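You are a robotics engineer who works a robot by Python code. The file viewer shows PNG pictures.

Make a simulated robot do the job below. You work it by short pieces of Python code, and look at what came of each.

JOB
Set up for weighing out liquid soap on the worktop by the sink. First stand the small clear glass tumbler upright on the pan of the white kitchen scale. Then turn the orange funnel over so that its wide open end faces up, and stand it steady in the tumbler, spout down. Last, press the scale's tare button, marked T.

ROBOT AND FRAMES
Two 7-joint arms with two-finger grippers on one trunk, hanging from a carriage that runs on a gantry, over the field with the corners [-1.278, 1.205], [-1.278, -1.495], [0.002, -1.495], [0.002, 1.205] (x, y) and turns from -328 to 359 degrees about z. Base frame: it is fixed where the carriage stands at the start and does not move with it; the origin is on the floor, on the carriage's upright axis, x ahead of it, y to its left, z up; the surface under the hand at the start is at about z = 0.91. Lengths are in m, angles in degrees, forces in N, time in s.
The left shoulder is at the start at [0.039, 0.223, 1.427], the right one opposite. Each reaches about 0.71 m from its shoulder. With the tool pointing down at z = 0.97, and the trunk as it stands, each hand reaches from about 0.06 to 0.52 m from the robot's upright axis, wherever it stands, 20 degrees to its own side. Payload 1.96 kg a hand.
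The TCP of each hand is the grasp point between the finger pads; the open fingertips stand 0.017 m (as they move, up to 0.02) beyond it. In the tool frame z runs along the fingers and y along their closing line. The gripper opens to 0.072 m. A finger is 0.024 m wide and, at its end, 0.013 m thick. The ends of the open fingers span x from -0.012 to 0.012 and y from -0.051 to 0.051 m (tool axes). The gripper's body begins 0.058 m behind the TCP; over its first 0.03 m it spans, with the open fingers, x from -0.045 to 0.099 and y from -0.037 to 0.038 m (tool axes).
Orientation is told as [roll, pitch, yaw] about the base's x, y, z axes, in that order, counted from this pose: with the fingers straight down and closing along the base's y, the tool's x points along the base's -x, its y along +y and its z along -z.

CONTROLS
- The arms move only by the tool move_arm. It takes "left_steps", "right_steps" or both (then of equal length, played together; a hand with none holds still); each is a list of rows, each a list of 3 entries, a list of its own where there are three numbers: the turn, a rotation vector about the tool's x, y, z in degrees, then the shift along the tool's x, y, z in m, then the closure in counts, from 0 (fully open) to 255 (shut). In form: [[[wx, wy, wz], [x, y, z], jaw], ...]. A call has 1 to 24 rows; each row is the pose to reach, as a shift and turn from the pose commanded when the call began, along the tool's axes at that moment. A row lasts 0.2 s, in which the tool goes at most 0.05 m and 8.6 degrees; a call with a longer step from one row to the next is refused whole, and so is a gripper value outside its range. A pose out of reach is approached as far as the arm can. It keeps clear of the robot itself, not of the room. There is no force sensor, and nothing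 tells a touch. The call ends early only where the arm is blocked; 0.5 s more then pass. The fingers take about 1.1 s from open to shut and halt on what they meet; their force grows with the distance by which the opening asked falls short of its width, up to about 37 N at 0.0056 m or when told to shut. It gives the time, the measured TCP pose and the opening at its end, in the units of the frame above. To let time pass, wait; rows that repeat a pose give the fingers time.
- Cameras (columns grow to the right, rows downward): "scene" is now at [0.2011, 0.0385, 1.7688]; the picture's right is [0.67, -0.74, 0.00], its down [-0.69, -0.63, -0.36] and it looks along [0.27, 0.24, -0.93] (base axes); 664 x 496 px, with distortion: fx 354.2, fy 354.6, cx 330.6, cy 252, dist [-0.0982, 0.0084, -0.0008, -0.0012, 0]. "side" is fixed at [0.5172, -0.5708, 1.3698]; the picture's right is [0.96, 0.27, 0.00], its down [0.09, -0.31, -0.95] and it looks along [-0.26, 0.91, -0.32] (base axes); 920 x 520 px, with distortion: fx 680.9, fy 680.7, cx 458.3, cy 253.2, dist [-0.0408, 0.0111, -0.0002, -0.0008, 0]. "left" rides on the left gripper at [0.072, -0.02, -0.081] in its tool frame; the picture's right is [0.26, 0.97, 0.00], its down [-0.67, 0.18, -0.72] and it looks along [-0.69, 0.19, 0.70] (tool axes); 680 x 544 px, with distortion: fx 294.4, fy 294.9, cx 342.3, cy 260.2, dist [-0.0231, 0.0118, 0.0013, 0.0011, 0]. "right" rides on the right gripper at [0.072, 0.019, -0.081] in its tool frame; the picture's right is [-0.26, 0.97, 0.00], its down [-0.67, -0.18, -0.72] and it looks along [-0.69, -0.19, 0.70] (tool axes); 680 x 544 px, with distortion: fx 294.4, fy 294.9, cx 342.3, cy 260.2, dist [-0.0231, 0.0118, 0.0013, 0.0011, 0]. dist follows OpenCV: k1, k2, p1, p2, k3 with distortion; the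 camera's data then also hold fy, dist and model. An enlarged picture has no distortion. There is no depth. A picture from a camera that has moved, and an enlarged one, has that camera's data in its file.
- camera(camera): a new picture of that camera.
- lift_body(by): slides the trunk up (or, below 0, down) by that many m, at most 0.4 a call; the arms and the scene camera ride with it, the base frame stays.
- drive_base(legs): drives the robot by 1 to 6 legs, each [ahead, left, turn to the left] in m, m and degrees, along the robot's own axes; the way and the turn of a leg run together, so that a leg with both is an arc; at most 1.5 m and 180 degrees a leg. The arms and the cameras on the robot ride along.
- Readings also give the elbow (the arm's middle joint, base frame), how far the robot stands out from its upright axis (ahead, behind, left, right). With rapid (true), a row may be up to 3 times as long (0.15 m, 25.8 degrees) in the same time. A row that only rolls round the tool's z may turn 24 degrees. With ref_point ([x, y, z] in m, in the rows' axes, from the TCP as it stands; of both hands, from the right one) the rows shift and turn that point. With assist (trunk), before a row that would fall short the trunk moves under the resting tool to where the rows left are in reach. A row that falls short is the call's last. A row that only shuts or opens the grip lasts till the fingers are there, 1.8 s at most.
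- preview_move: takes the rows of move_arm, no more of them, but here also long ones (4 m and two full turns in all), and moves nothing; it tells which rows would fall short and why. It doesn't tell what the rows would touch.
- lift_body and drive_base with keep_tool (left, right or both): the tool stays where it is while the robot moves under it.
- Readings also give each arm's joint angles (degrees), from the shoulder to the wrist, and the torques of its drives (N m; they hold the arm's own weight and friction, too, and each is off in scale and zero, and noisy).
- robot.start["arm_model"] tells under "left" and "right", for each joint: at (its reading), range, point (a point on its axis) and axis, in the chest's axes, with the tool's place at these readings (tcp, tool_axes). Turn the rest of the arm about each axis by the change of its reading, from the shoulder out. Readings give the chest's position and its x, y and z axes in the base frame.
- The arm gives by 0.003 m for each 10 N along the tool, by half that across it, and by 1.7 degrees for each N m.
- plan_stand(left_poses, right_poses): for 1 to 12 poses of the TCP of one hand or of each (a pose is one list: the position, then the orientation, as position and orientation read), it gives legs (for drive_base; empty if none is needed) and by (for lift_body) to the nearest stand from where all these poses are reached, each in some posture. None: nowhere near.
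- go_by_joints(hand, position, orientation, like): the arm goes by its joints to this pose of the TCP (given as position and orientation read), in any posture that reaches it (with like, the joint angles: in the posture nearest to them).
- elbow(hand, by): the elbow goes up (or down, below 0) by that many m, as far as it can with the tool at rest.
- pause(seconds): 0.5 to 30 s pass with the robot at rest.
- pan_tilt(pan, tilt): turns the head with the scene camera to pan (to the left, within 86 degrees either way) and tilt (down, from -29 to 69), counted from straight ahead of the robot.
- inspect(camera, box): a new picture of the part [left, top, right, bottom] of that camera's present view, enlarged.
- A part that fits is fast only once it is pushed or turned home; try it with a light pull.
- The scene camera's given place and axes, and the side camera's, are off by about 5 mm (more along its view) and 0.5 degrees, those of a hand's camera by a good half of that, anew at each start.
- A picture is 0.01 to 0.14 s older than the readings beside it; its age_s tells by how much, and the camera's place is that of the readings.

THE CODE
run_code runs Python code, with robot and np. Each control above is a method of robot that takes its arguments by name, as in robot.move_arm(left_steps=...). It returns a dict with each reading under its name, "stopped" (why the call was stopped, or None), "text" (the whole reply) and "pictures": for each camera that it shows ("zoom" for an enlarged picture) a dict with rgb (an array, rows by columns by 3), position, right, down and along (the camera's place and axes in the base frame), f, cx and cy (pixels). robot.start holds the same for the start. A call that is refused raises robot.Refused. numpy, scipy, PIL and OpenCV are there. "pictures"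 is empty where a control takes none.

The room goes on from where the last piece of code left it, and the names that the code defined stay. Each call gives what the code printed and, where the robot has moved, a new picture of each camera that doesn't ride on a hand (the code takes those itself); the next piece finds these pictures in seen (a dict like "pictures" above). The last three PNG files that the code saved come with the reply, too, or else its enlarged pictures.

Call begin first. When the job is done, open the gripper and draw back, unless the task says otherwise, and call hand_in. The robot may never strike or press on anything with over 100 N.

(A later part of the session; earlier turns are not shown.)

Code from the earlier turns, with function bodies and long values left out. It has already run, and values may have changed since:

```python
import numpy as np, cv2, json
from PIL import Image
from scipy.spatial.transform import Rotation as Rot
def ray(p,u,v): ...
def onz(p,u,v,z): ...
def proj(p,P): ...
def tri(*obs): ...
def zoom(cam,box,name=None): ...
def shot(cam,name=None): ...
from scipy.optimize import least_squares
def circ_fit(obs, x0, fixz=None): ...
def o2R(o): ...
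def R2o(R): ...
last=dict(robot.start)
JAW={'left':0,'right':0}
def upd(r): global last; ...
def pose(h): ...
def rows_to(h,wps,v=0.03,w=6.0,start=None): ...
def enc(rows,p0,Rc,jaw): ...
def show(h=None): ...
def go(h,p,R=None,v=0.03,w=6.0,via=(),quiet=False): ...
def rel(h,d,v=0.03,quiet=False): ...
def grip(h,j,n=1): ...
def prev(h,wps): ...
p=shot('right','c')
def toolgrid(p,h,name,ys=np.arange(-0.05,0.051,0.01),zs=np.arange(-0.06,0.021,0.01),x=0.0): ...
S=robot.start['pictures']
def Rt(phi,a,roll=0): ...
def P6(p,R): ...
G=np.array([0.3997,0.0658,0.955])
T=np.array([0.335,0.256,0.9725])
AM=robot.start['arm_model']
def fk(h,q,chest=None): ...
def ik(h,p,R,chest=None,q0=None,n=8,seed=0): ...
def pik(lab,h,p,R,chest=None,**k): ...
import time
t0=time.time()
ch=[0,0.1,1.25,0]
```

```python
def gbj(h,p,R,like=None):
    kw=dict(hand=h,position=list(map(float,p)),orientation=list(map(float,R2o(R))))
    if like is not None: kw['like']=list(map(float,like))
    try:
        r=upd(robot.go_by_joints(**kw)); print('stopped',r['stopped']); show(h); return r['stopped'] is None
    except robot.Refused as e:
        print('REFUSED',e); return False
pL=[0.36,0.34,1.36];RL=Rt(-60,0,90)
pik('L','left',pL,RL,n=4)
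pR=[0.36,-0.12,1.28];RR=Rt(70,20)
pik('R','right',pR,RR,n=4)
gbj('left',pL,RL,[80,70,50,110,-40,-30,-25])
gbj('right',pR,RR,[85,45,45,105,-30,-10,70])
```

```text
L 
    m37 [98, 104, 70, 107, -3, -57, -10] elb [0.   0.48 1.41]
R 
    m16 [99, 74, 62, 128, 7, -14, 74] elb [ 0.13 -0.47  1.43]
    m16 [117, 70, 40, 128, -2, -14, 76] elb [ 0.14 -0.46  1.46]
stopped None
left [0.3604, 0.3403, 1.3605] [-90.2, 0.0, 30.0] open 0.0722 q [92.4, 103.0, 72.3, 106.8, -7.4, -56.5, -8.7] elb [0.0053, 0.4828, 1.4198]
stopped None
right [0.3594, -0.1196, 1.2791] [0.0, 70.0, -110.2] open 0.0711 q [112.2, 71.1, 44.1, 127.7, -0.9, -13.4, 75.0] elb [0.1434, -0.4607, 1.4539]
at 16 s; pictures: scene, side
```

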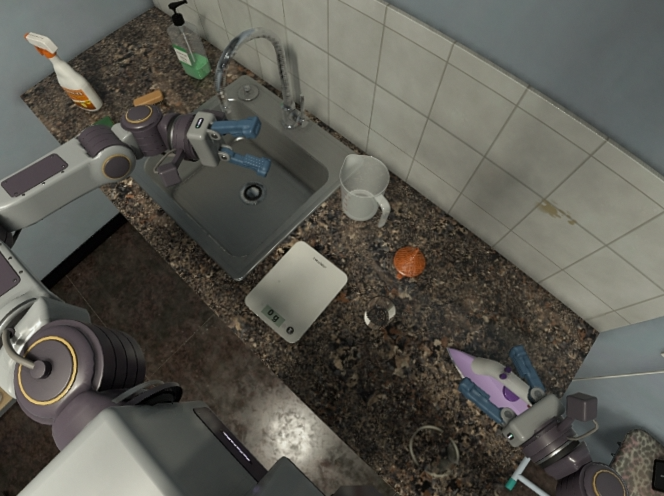

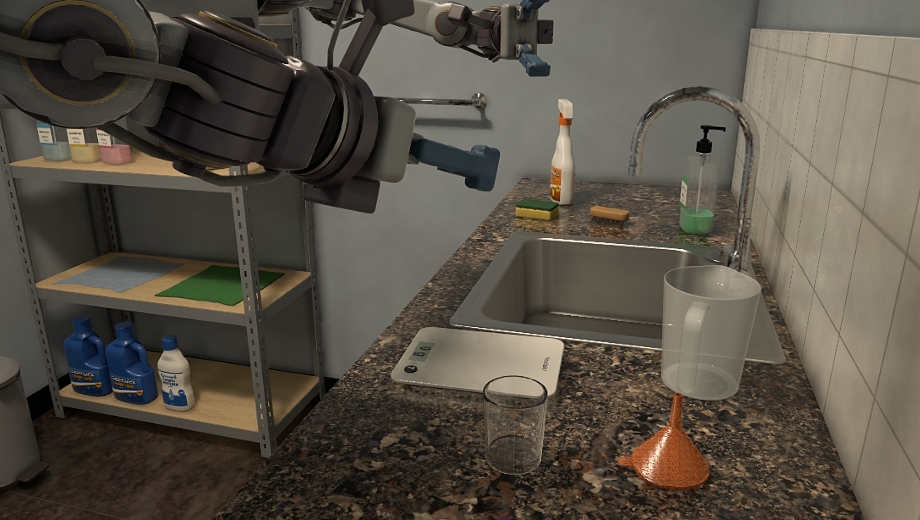

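```python
r=upd(robot.drive_base(legs=[[0,0.1,0]]));print(r['stopped'],r['robot x, y, heading'])
r=upd(robot.lift_body(by=-0.17));print(r['stopped'],r['chest position'],r['chest axes']);show()
RG=Rt(70,20);zg=RG[:,2];hz=np.array([np.cos(np.radians(70)),np.sin(np.radians(70)),0])
go('right',G-0.09*hz+[0,0,0.07],RG)
upd(robot.pan_tilt(pan=0,tilt=69))
h1=shot('right','a')
```

```text
None [0.0, 0.1003, -0.3]
None [-0.0006, 0.1004, 1.2621] [[1.0, 0.0, 0.0], [0.0, 1.0, 0.0], [0.0, 0.0, 1.0]]
left [0.3605, 0.4398, 1.1907] [-90.2, 0.0, 30.0] open 0.0722 q [91.2, 102.9, 73.2, 106.8, -8.1, -56.4, -8.3] elb [0.0064, 0.5858, 1.251]
right [0.3587, -0.0199, 1.1113] [0.3, 70.0, -110.2] open 0.0711 q [112.8, 71.1, 43.8, 127.9, -0.9, -13.4, 75.2] elb [0.1412, -0.3614, 1.2851]
right [0.3702, -0.0179, 1.0239] [-0.1, 70.1, -109.7] open 0.0711 q [94.8, 60.3, 40.9, 114.9, -16.9, -15.3, 67.4] elb [0.1863, -0.3391, 1.2526]
at 23 s; pictures: scene, side, a.png
```

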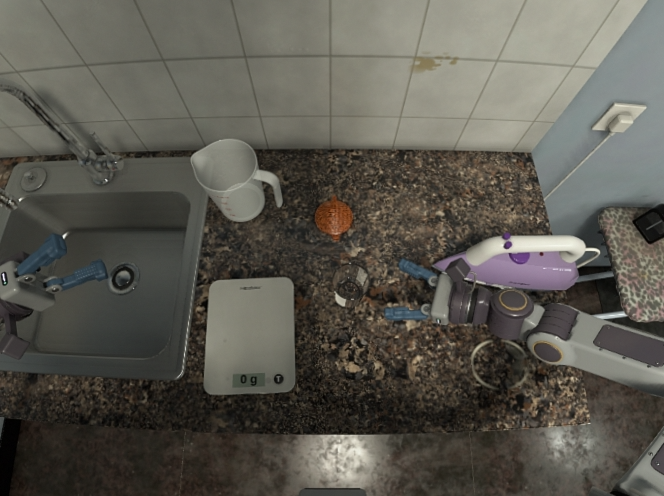

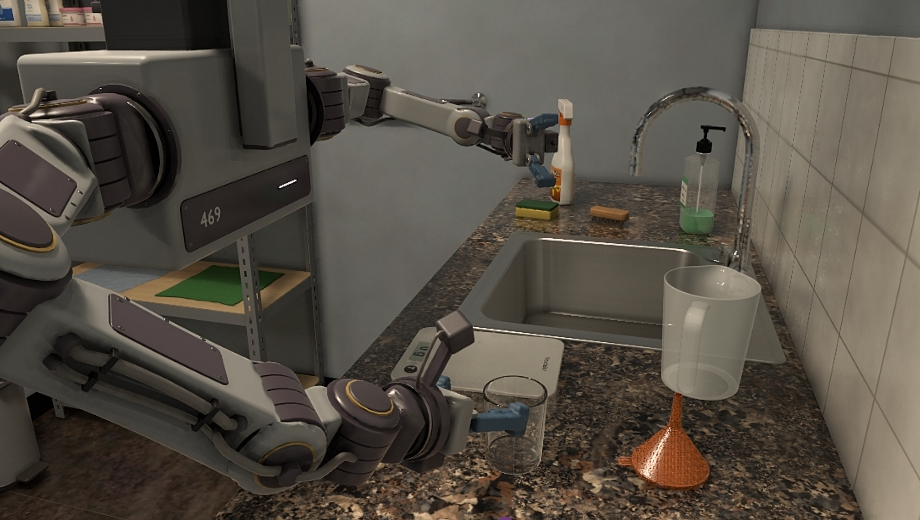

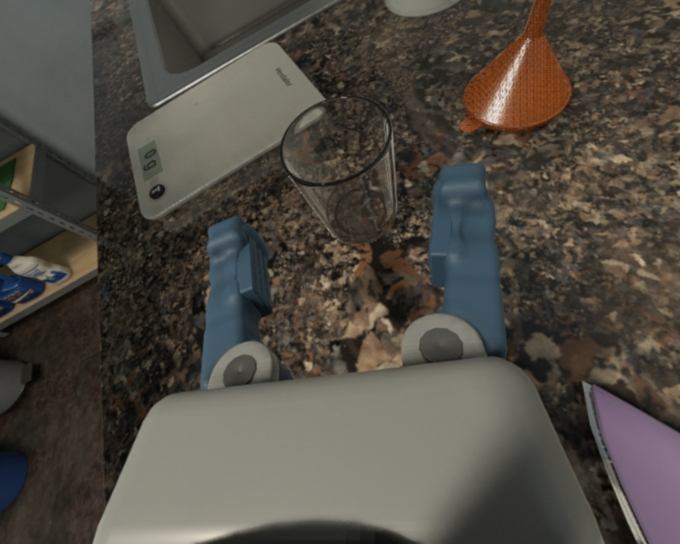

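```python
def circle(c,r,n=48,R=np.eye(3)):
    t=np.linspace(0,2*np.pi,n,endpoint=False)
    return np.array(c)+np.stack([r*np.cos(t),r*np.sin(t),0*t],1)@R.T
def overlay(p,sets,name):
    img=p['rgb'].copy()
    for pts,col in sets:
        for u,v in proj(p,pts):
            if abs(u)<3000 and abs(v)<3000: cv2.circle(img,(int(round(u)),int(round(v))),1,col,-1)
    Image.fromarray(img).save(name+'.png')
def toolray(p,h,u,v,x=None,y=None,z=None,PR=None):
    P,R=pose(h) if PR is None else PR
    o,d=ray(p,u,v);o=R.T@(o-P);d=R.T@d
    k,val=(0,x) if x is not None else (1,y) if y is not None else (2,z)
    return o+d*(val-o[k])/d[k]
hzm=zoom('right',[180,80,530,400]);print(hzm['rgb'].shape)
overlay(hzm,[(circle([0.3995,0.066,0.9937],0.0344),(255,0,0)),(circle([0.3999,0.0656,0.9106],0.0312),(0,255,0))],'a')
szm=zoom('scene',[300,185,440,330])
overlay(szm,[(circle([0.3995,0.066,0.9937],0.0344),(255,0,0)),(circle([0.3999,0.0656,0.9106],0.0312),(0,255,0)),(circle([0.5691,0.0953,0.9102],0.0415),(0,255,0))],'b')
print(toolray(h1,'right',239.5,370,x=0.010),toolray(h1,'right',441,345,x=0.010))
```

```text
(545, 680, 3)
[ 0.01   -0.0237 -0.0496] [ 0.01    0.0249 -0.0496]
at 23 s; pictures: a.png, b.png
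```

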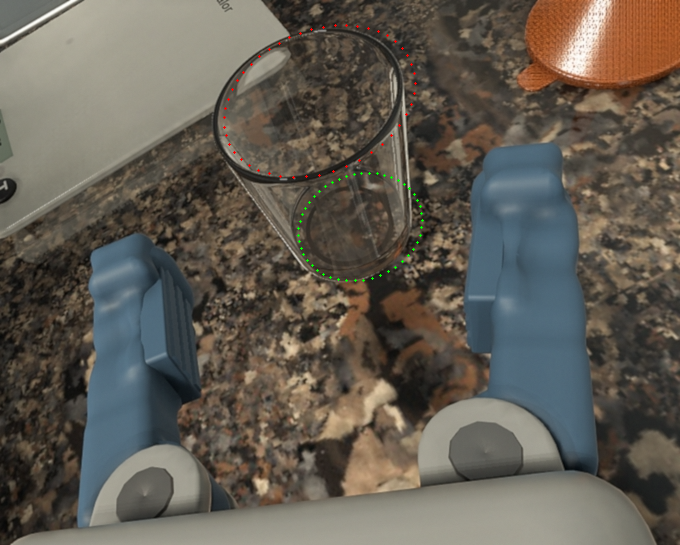

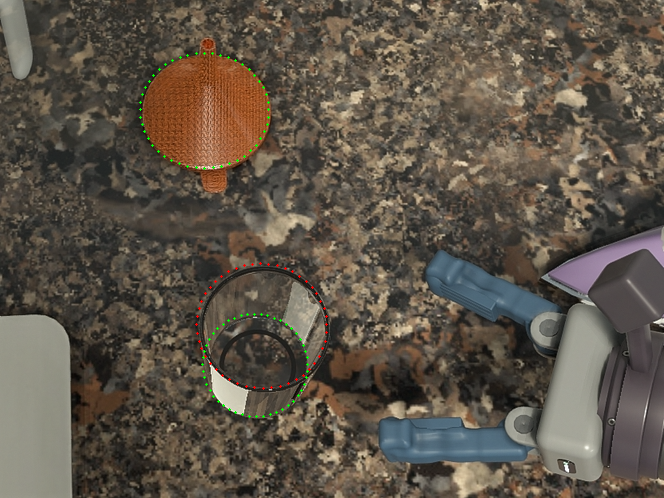

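```python
print(circ_fit([(hzm,[(213,120),(228,165),(280,184),(340,173),(390,137),(406,88),(385,42),(335,28),(280,41),(235,74)])],[0.4,0.066,0.99,0.034],fixz=0.9937))
G=np.array([0.3962,0.0660,0.955])
go('right',G-0.075*hz+[0,0,0.004],RG,v=0.02)
h2=zoom('right',[180,20,530,340],'a')
z=zoom('side',[380,330,640,500],'b')
```

```text
(array([0.3958, 0.0659, 0.9937, 0.0354]), np.float64(0.0006597065410487296))
right [0.37, -0.0054, 0.959] [-0.2, 70.3, -110.0] open 0.0711 q [80.4, 51.1, 42.3, 103.6, -26.9, -15.0, 65.2] elb [0.2101, -0.3143, 1.2135]
at 25 s; pictures: scene, side, a.png, b.png
```

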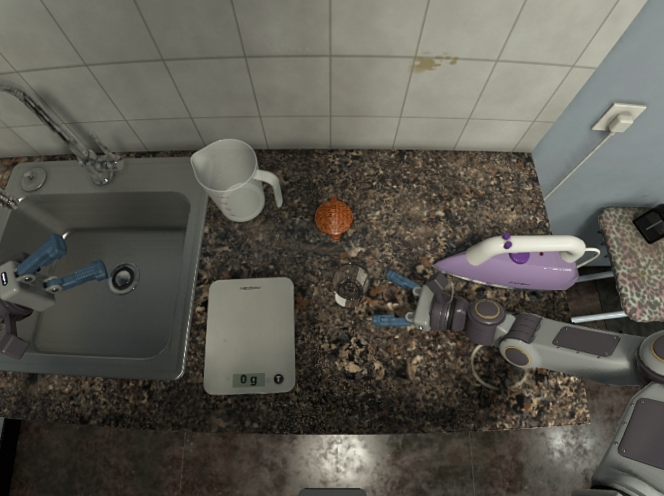

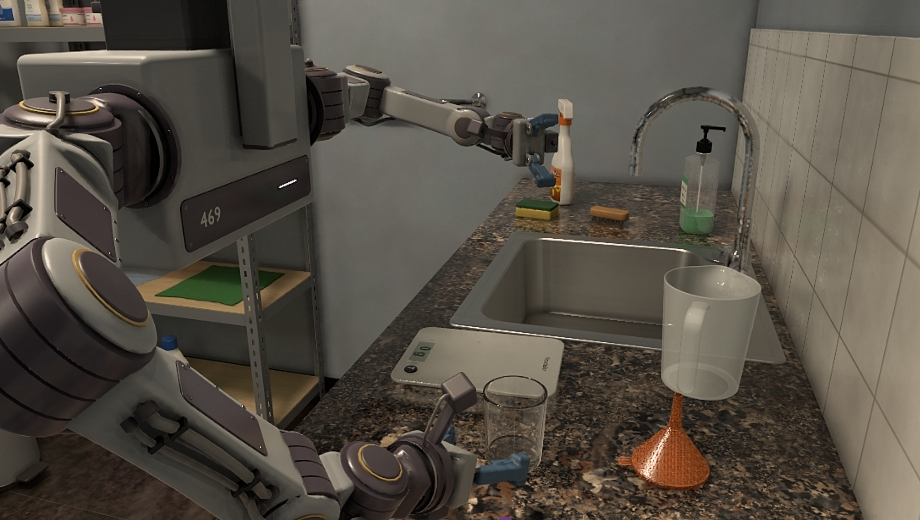

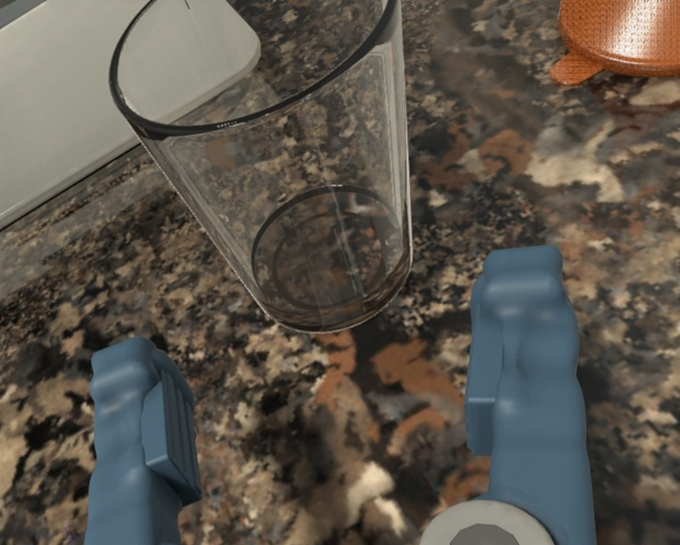

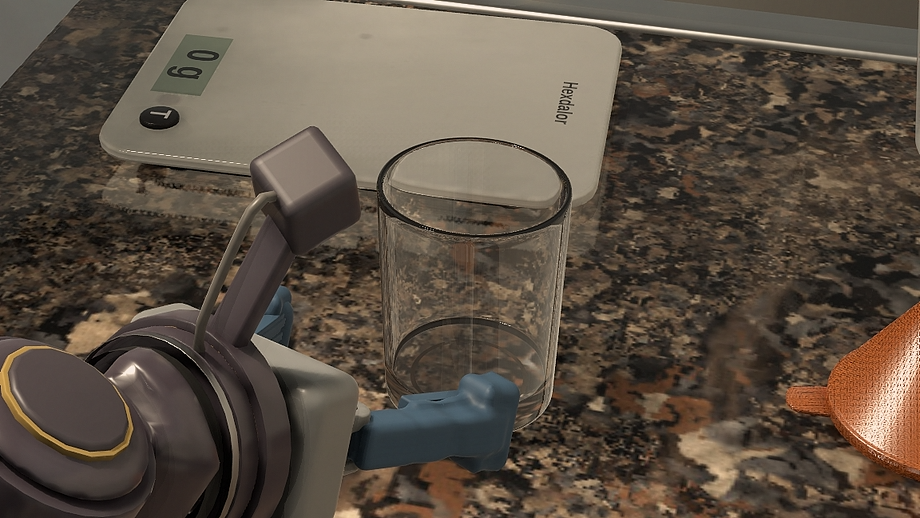

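```python
rimA=[(213,120),(228,165),(280,184),(340,173),(390,137),(406,88),(385,42),(335,28),(280,41),(235,74)]
rimB=[(109,75),(118,42),(148,3),(122,115),(160,138),(230,130),(310,100),(370,58),(400,10)]
print(circ_fit([(hzm,rimA),(h2,rimB)],[0.4,0.066,0.99,0.034]))
baseB=[(268,314),(290,328),(325,333),(365,321),(395,297),(412,265)]
baseA=[(305,266),(325,280),(355,281),(390,264),(410,235)]
print(circ_fit([(hzm,baseA),(h2,baseB)],[0.4,0.066,0.91,0.031]))
print(circ_fit([(hzm,baseA),(h2,baseB)],[0.4,0.066,0.91,0.031],fixz=0.911))
# silhouettes: lateral position of the glass in the tool frame at grasp height
P,R=pose('right')
def sil(p,pts):
    o,d1=ray(p,*pts[0]);o,d2=ray(p,*pts[1]);n=np.cross(d1,d2);return o,n/np.linalg.norm(n)
oL,nL=sil(h2,[(135,135),(262,305)]);oR,nR=sil(h2,[(402,20),(412,255)])
for zz in (0.93,0.955,0.98):
    c=np.array([0.3962,0.066,zz]);print(zz,abs((c-oL)@nL),abs((c-oR)@nR))
print(R.T@(G-P))
```

```text
(array([0.3955, 0.0645, 0.995 , 0.035 ]), np.float64(0.001075227563490072))
(array([0.3951, 0.0632, 0.915 , 0.0295]), np.float64(0.0004913010295973796))
(array([0.3957, 0.0663, 0.911 , 0.0302]), np.float64(0.000752108795702592))
0.93 0.03152995976342248 0.030258636778810077
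0.955 0.03325003611967964 0.03152545434003409
0.98 0.034970112475936795 0.03279227190125811
[0.0219 0.0005 0.073 ]
at 25 s; pictures: none, as the robot has not moved
```

```python
G=np.array([0.3946,0.0655,0.955])
PG=G-0.009*zg
go('right',PG-0.035*hz,RG,v=0.012)
go('right',PG-0.02*hz,RG,v=0.008)
a=zoom('scene',[310,245,430,345],'a')
b=zoom('right',[150,20,550,340],'b')
```

```text
right [0.3804, 0.0254, 0.9584] [0.3, 69.8, -109.7] open 0.0711 q [79.4, 45.6, 44.6, 102.0, -26.2, -10.6, 67.3] elb [0.2278, -0.2945, 1.2066]
right [0.3842, 0.0383, 0.9572] [0.3, 69.7, -109.7] open 0.0711 q [78.9, 43.3, 45.7, 101.0, -26.0, -9.1, 68.2] elb [0.2349, -0.285, 1.2044]
at 27 s; pictures: scene, side, a.png, b.png
```

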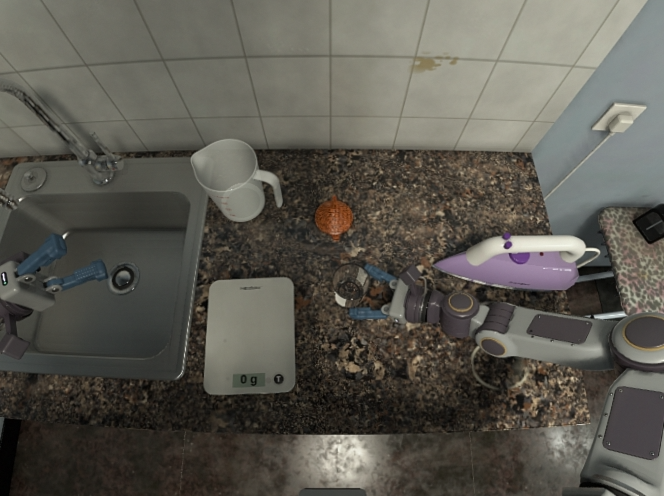

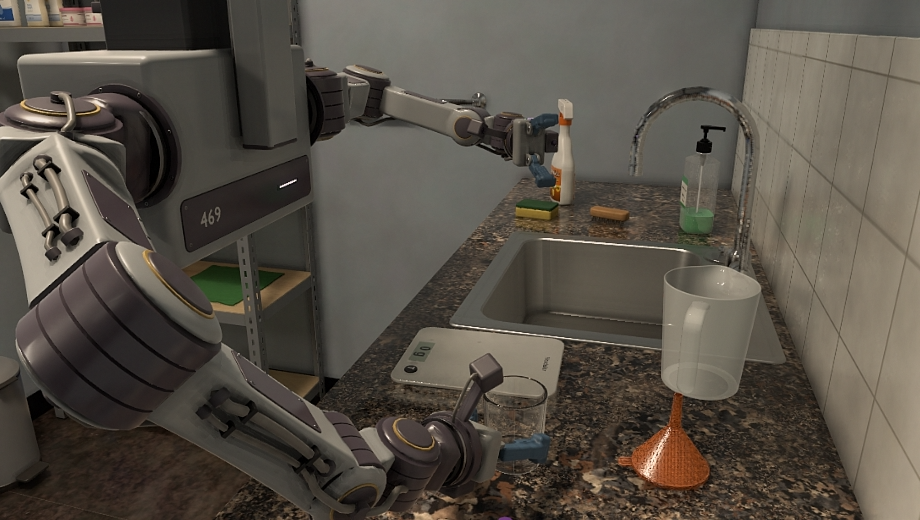

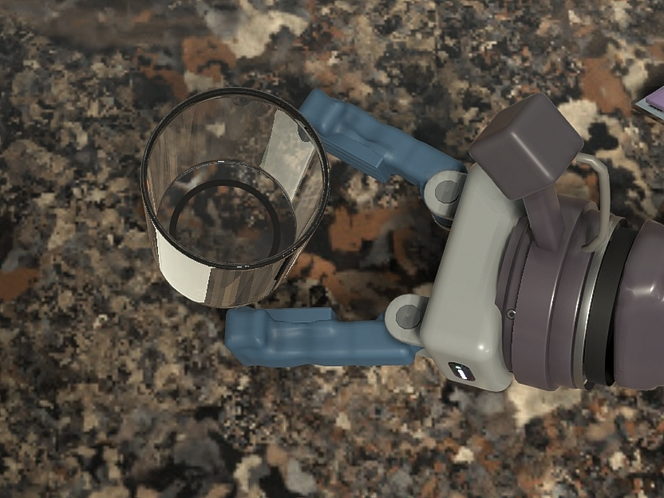

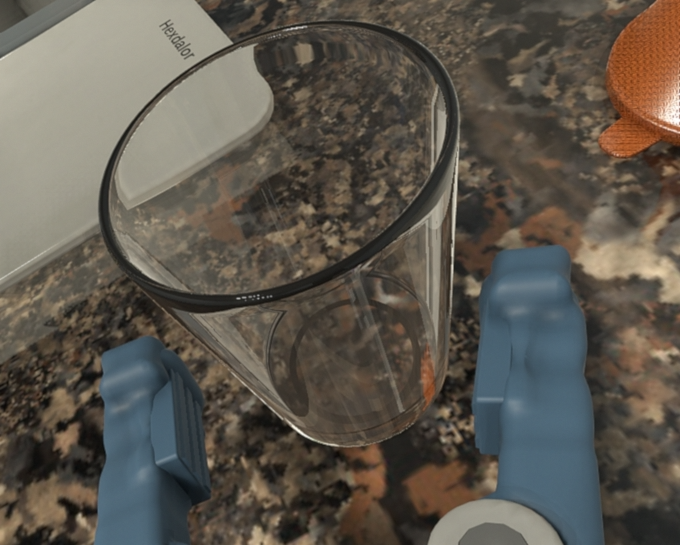

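```python
rimC=[(99,215),(118,150),(170,82),(250,36),(335,21),(420,43),(459,110),(440,200),(380,250),(300,295),(200,312),(130,280)]
print(circ_fit([(hzm,rimA),(h2,rimB),(b,rimC)],[0.4,0.066,0.99,0.034]))
go('right',PG,RG,v=0.005)
a=zoom('scene',[310,245,430,345],'a')
b2=zoom('right',[150,20,550,340],'b')
```

```text
(array([0.395 , 0.066 , 0.9941, 0.035 ]), np.float64(0.0019571279539401312))
right [0.3916, 0.0575, 0.957] [-0.4, 70.2, -110.3] open 0.0711 q [77.8, 39.5, 47.5, 98.6, -25.9, -7.7, 70.1] elb [0.2441, -0.2738, 1.1998]
at 28 s; pictures: scene, side, a.png, b.png
```

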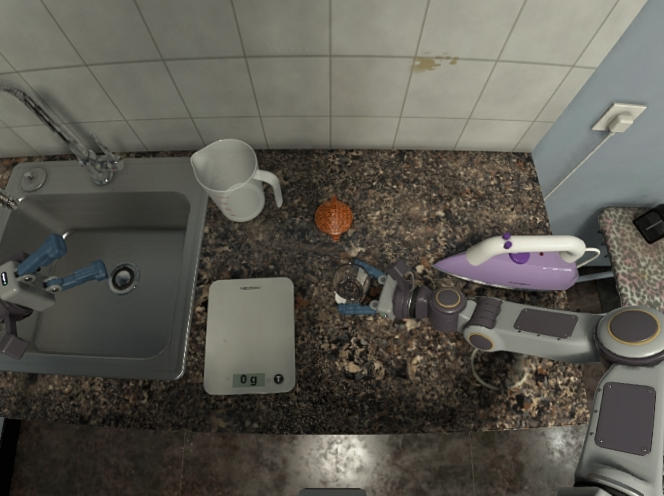

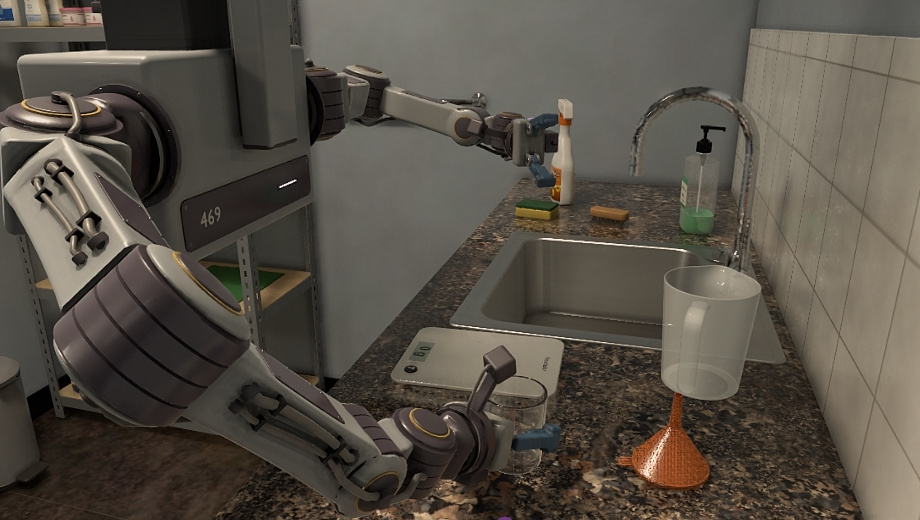

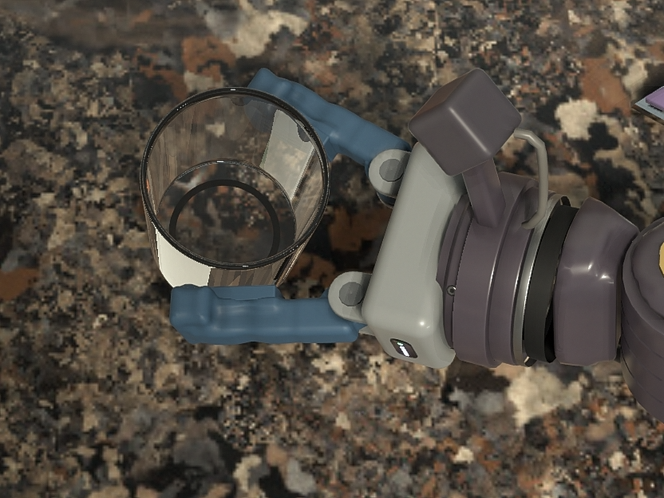

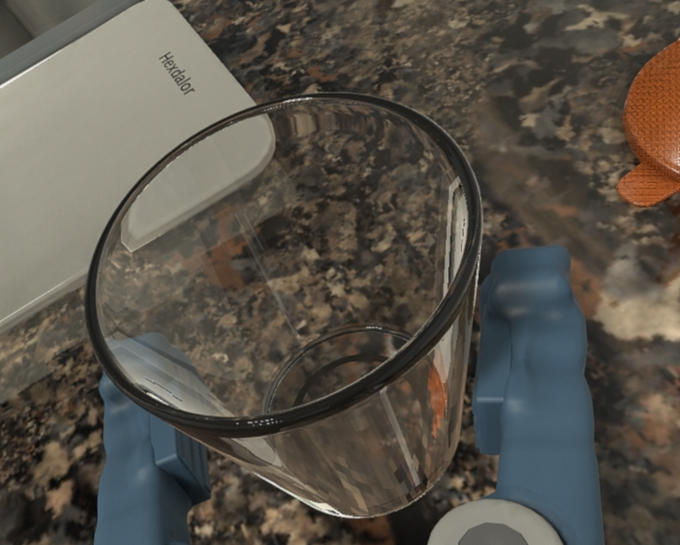

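```python
go('right',PG+0.0015*hz,RG,v=0.005)
grip('right',42,n=3)
b3=zoom('right',[150,20,550,340],'a')
Pgrasp=pose('right')[0].copy();print(Pgrasp)
rel('right',[0,0,0.015],v=0.005)
b4=zoom('right',[150,20,550,340],'b')
```

```text
right [0.3927, 0.0589, 0.9595] [0.2, 69.7, -110.3] open 0.0711 q [78.2, 39.5, 47.5, 99.4, -25.5, -6.4, 70.0] elb [0.2457, -0.2728, 1.1999]
right opening 0.0665 None
[0.3926 0.0591 0.9596]
right [0.3923, 0.0587, 0.9744] [0.4, 69.8, -110.1] open 0.0665 q [81.0, 40.8, 47.4, 102.3, -23.9, -5.4, 70.7] elb [0.2458, -0.2772, 1.2092]
at 31 s; pictures: scene, side, a.png, b.png
```

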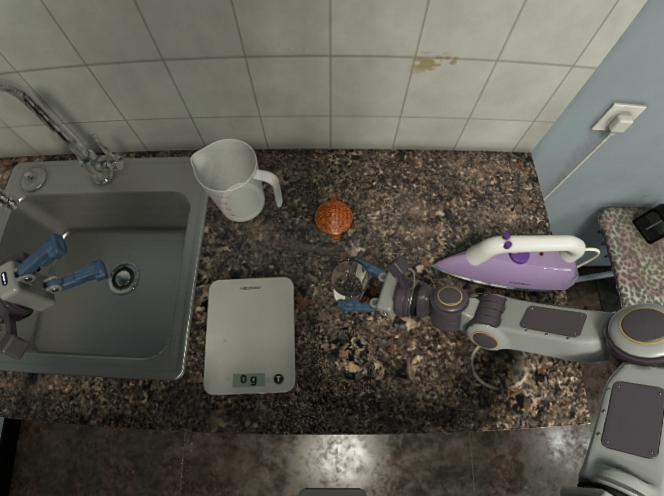

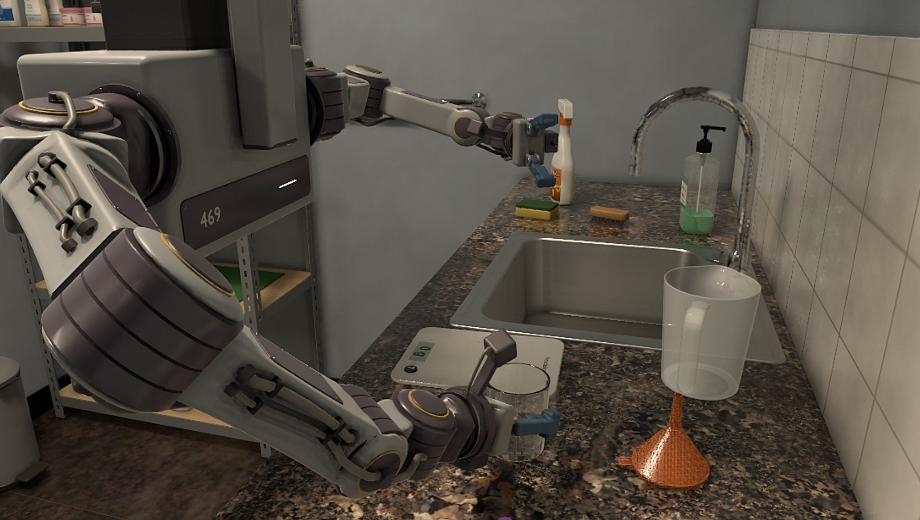

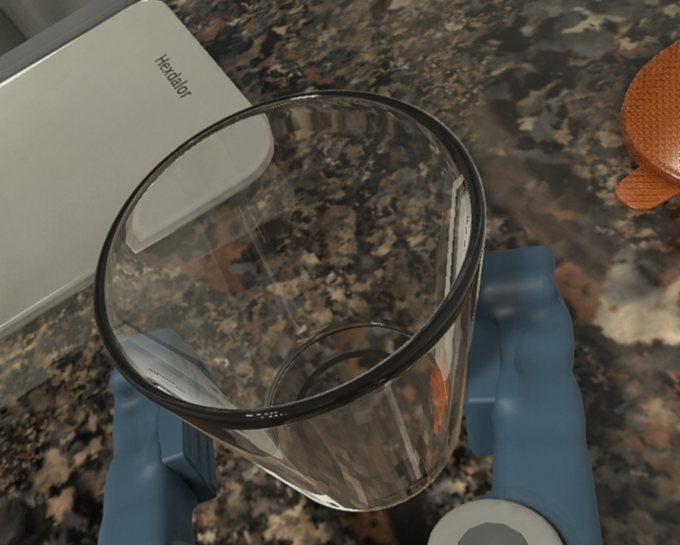

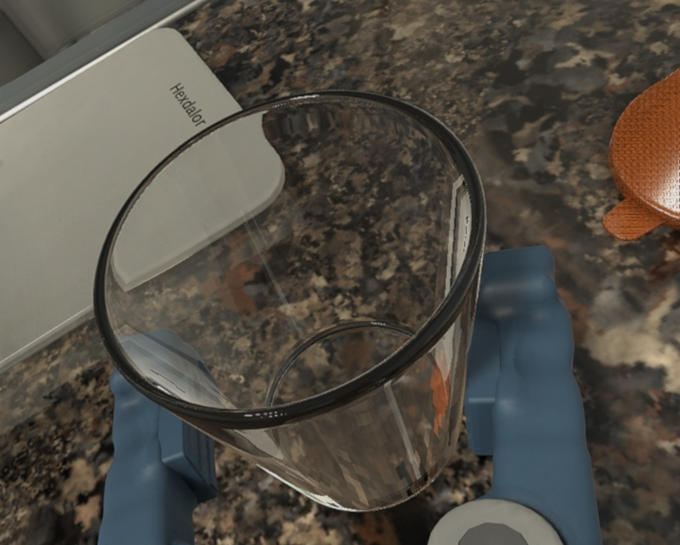

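```python
Tc=np.array([0.323,0.255,0.0])
Pp=Tc-0.0105*hz; Pp[2]=Pgrasp[2]+0.0172
P,_=pose('right')
go('right',Pp+[0,0,0.04],RG,v=0.018,via=[([P[0],P[1],Pp[2]+0.04],RG)])
go('right',Pp+[0,0,0.010],RG,v=0.008)
a=zoom('scene',[180,260,350,410],'a')
b=zoom('side',[385,260,585,410],'b')
c=shot('right','c')
```

```text
right [0.3194, 0.2453, 1.0174] [0.1, 70.1, -110.1] open 0.0665 q [78.5, 11.9, 58.8, 107.0, -17.1, 27.5, 76.9] elb [0.2924, -0.1522, 1.195]
right [0.3206, 0.2446, 0.9861] [-0.1, 70.2, -109.7] open 0.0665 q [74.3, 10.5, 56.0, 101.7, -21.0, 24.1, 73.8] elb [0.2857, -0.1458, 1.174]
at 36 s; pictures: scene, side, a.png, b.png, c.png
```

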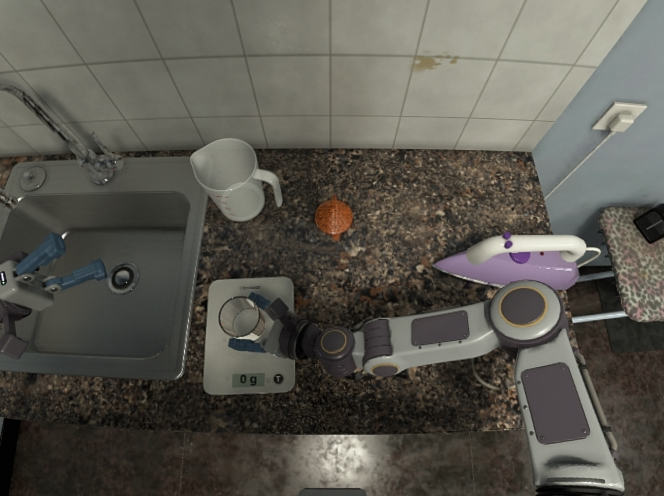

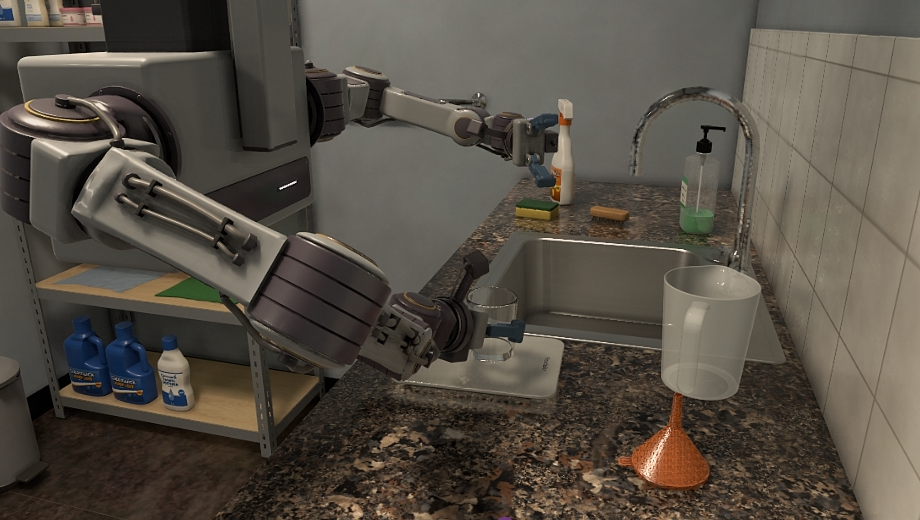

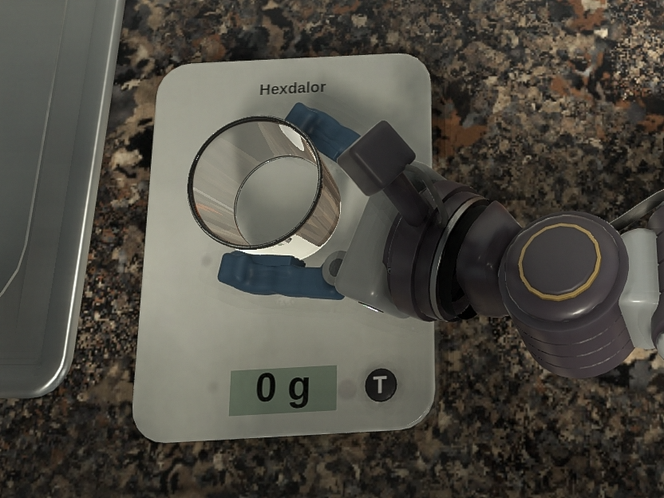

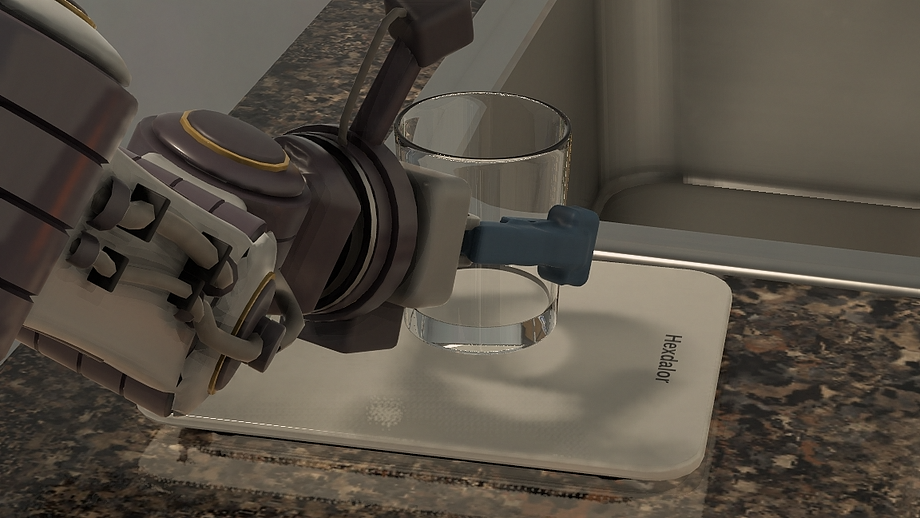

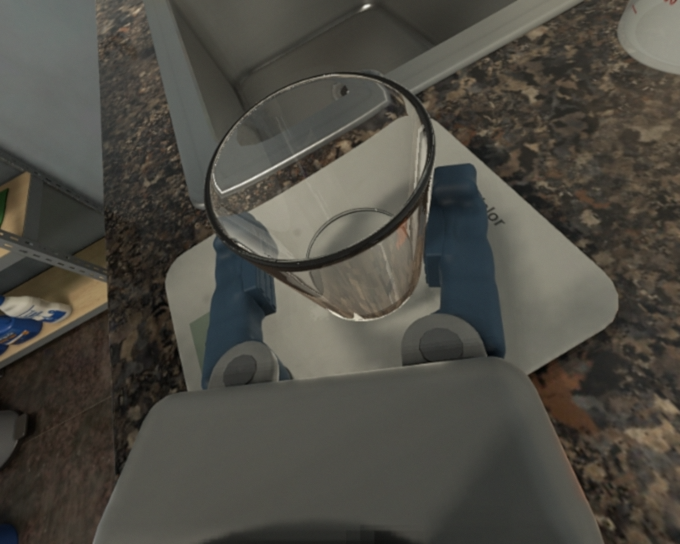

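```python
def step(h,d,n=1):
    P,R=pose(h);d=R.T@np.array(d,float)
    r=upd(robot.move_arm(**{h+'_steps':[[[0,0,0],(d*(i+1)/n).tolist(),int(JAW[h])] for i in range(n)]}))
    if r['stopped']: print('STOPPED',r['stopped'])
    return r[h+'_position']
def disp():
    p=seen['scene'] if False else shot('scene')
    u,v=proj(p,[0.232,0.24,0.928])[0]
    return zoom('scene',[int(u-45),int(v-30),int(u+45),int(v+30)])['rgb']
ims=[]
for dz in (0.005,0.002,0.002):
    print(step('right',[0,0,-dz],2))
    ims.append(cv2.resize(disp(),(332,249)))
Image.fromarray(np.hstack(ims)).save('a.png')
```

```text
[0.3205, 0.2453, 0.9827]
[0.3198, 0.2449, 0.9806]
[0.3193, 0.2447, 0.9786]
at 38 s; pictures: scene, side, a.png
```

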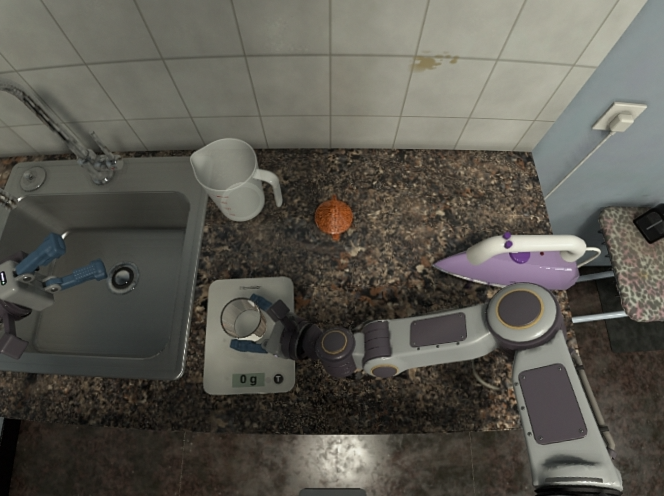

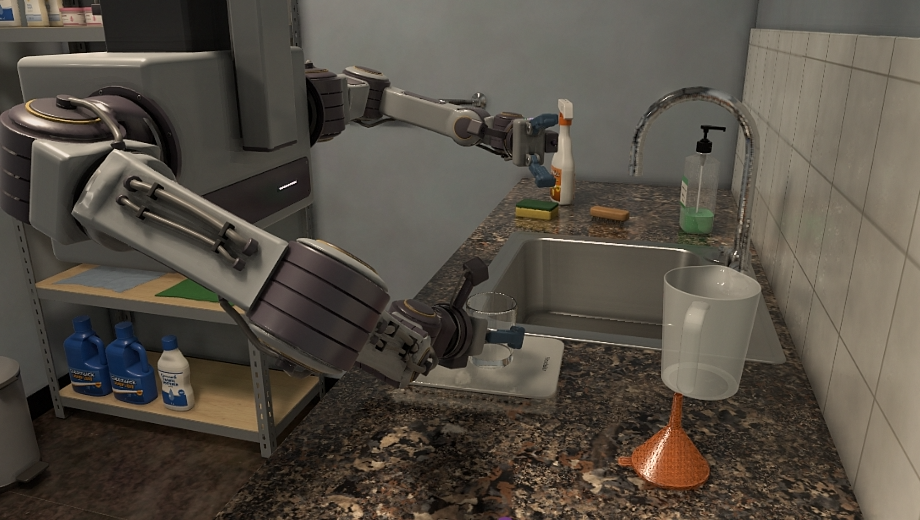

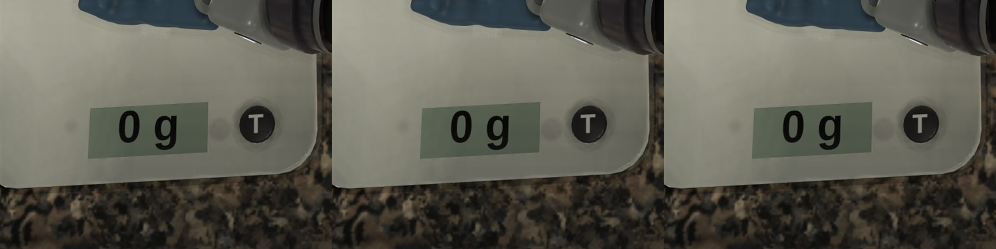

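```python
print(step('right',[0,0,-0.0025],2))
upd(robot.pause(seconds=0.7))
Image.fromarray(disp()).save('a.png')
b=zoom('side',[440,280,560,380],'b')
```

```text
[0.3202, 0.2446, 0.977]
at 40 s; pictures: scene, side, a.png, b.png
```

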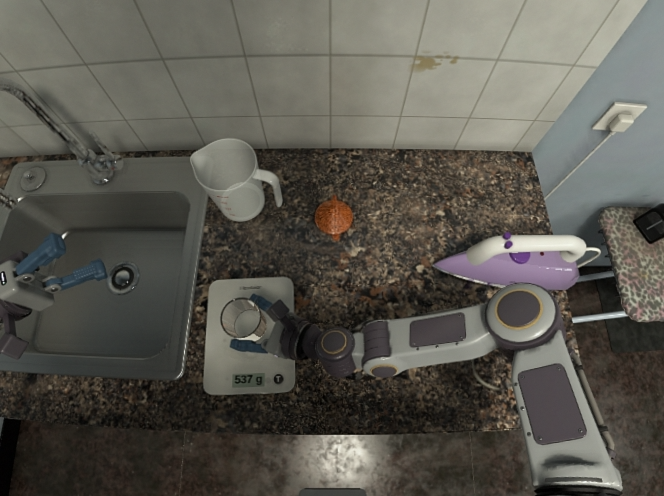

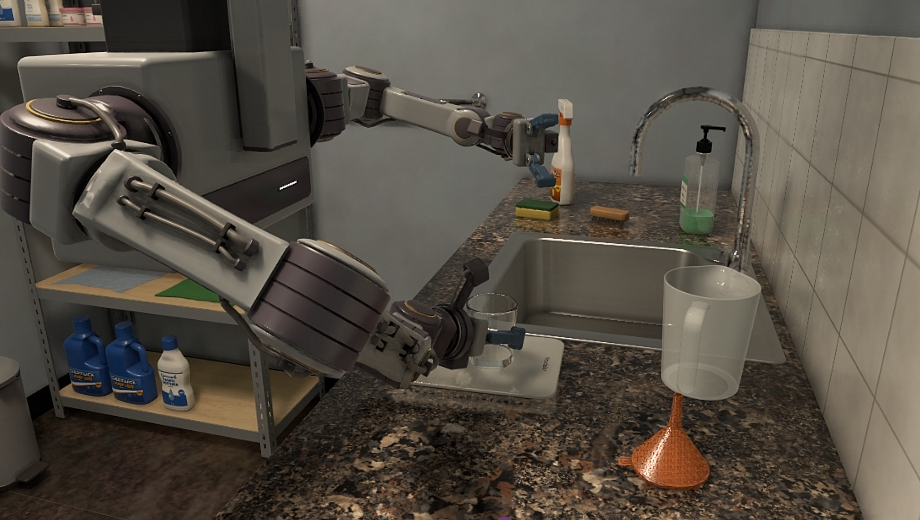

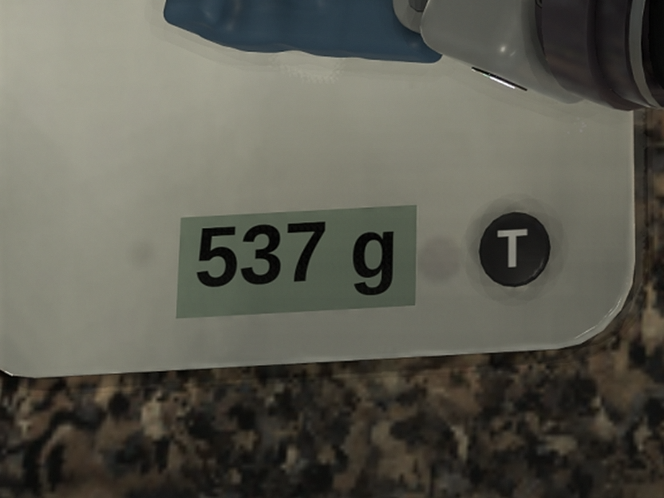

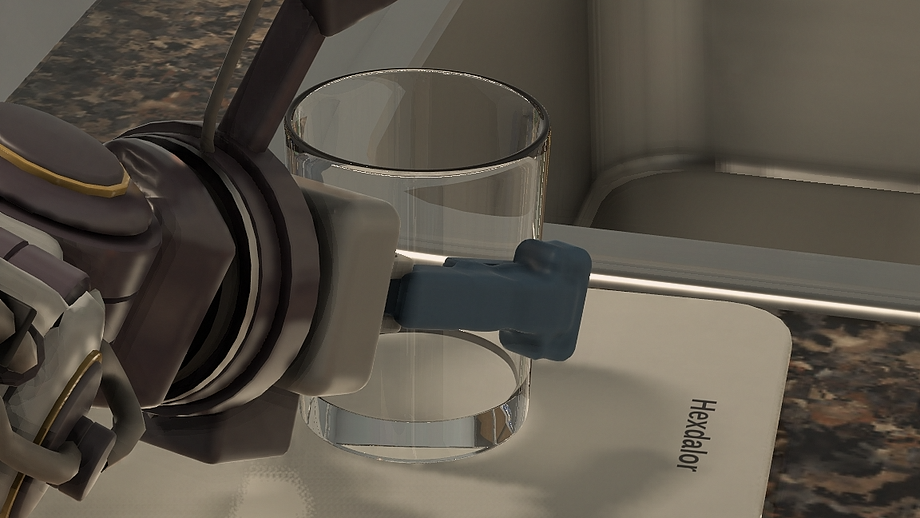

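```python
grip('right',0,n=3)
b5=zoom('right',[150,20,550,340])
P,R=pose('right')
go('right',P-0.02*hz+[0,0,0.001],R,v=0.005)
go('right',P-0.07*hz+[0,0,0.01],R,v=0.015)
g1=zoom('right',[180,0,530,300],'a')
go('right',P-0.08*hz+[0,0,0.08],R,v=0.025)
g2=zoom('right',[180,80,530,400],'b')
a=zoom('scene',[180,260,350,410],'c')
```

```text
right opening 0.0722 None
right [0.3128, 0.2258, 0.9758] [-1.2, 69.9, -110.6] open 0.0722 q [73.3, 13.4, 53.6, 104.1, -24.1, 23.4, 71.0] elb [0.2805, -0.163, 1.1691]
right [0.2952, 0.1782, 0.9849] [-1.1, 70.0, -110.6] open 0.0722 q [75.4, 22.8, 49.2, 115.1, -28.7, 23.3, 64.7] elb [0.2759, -0.2054, 1.181]
right [0.291, 0.1686, 1.0549] [-1.2, 69.8, -110.7] open 0.0722 q [86.4, 28.5, 53.5, 128.1, -19.8, 28.8, 72.2] elb [0.2752, -0.2272, 1.2317]
at 45 s; pictures: scene, side, a.png, b.png, c.png
```

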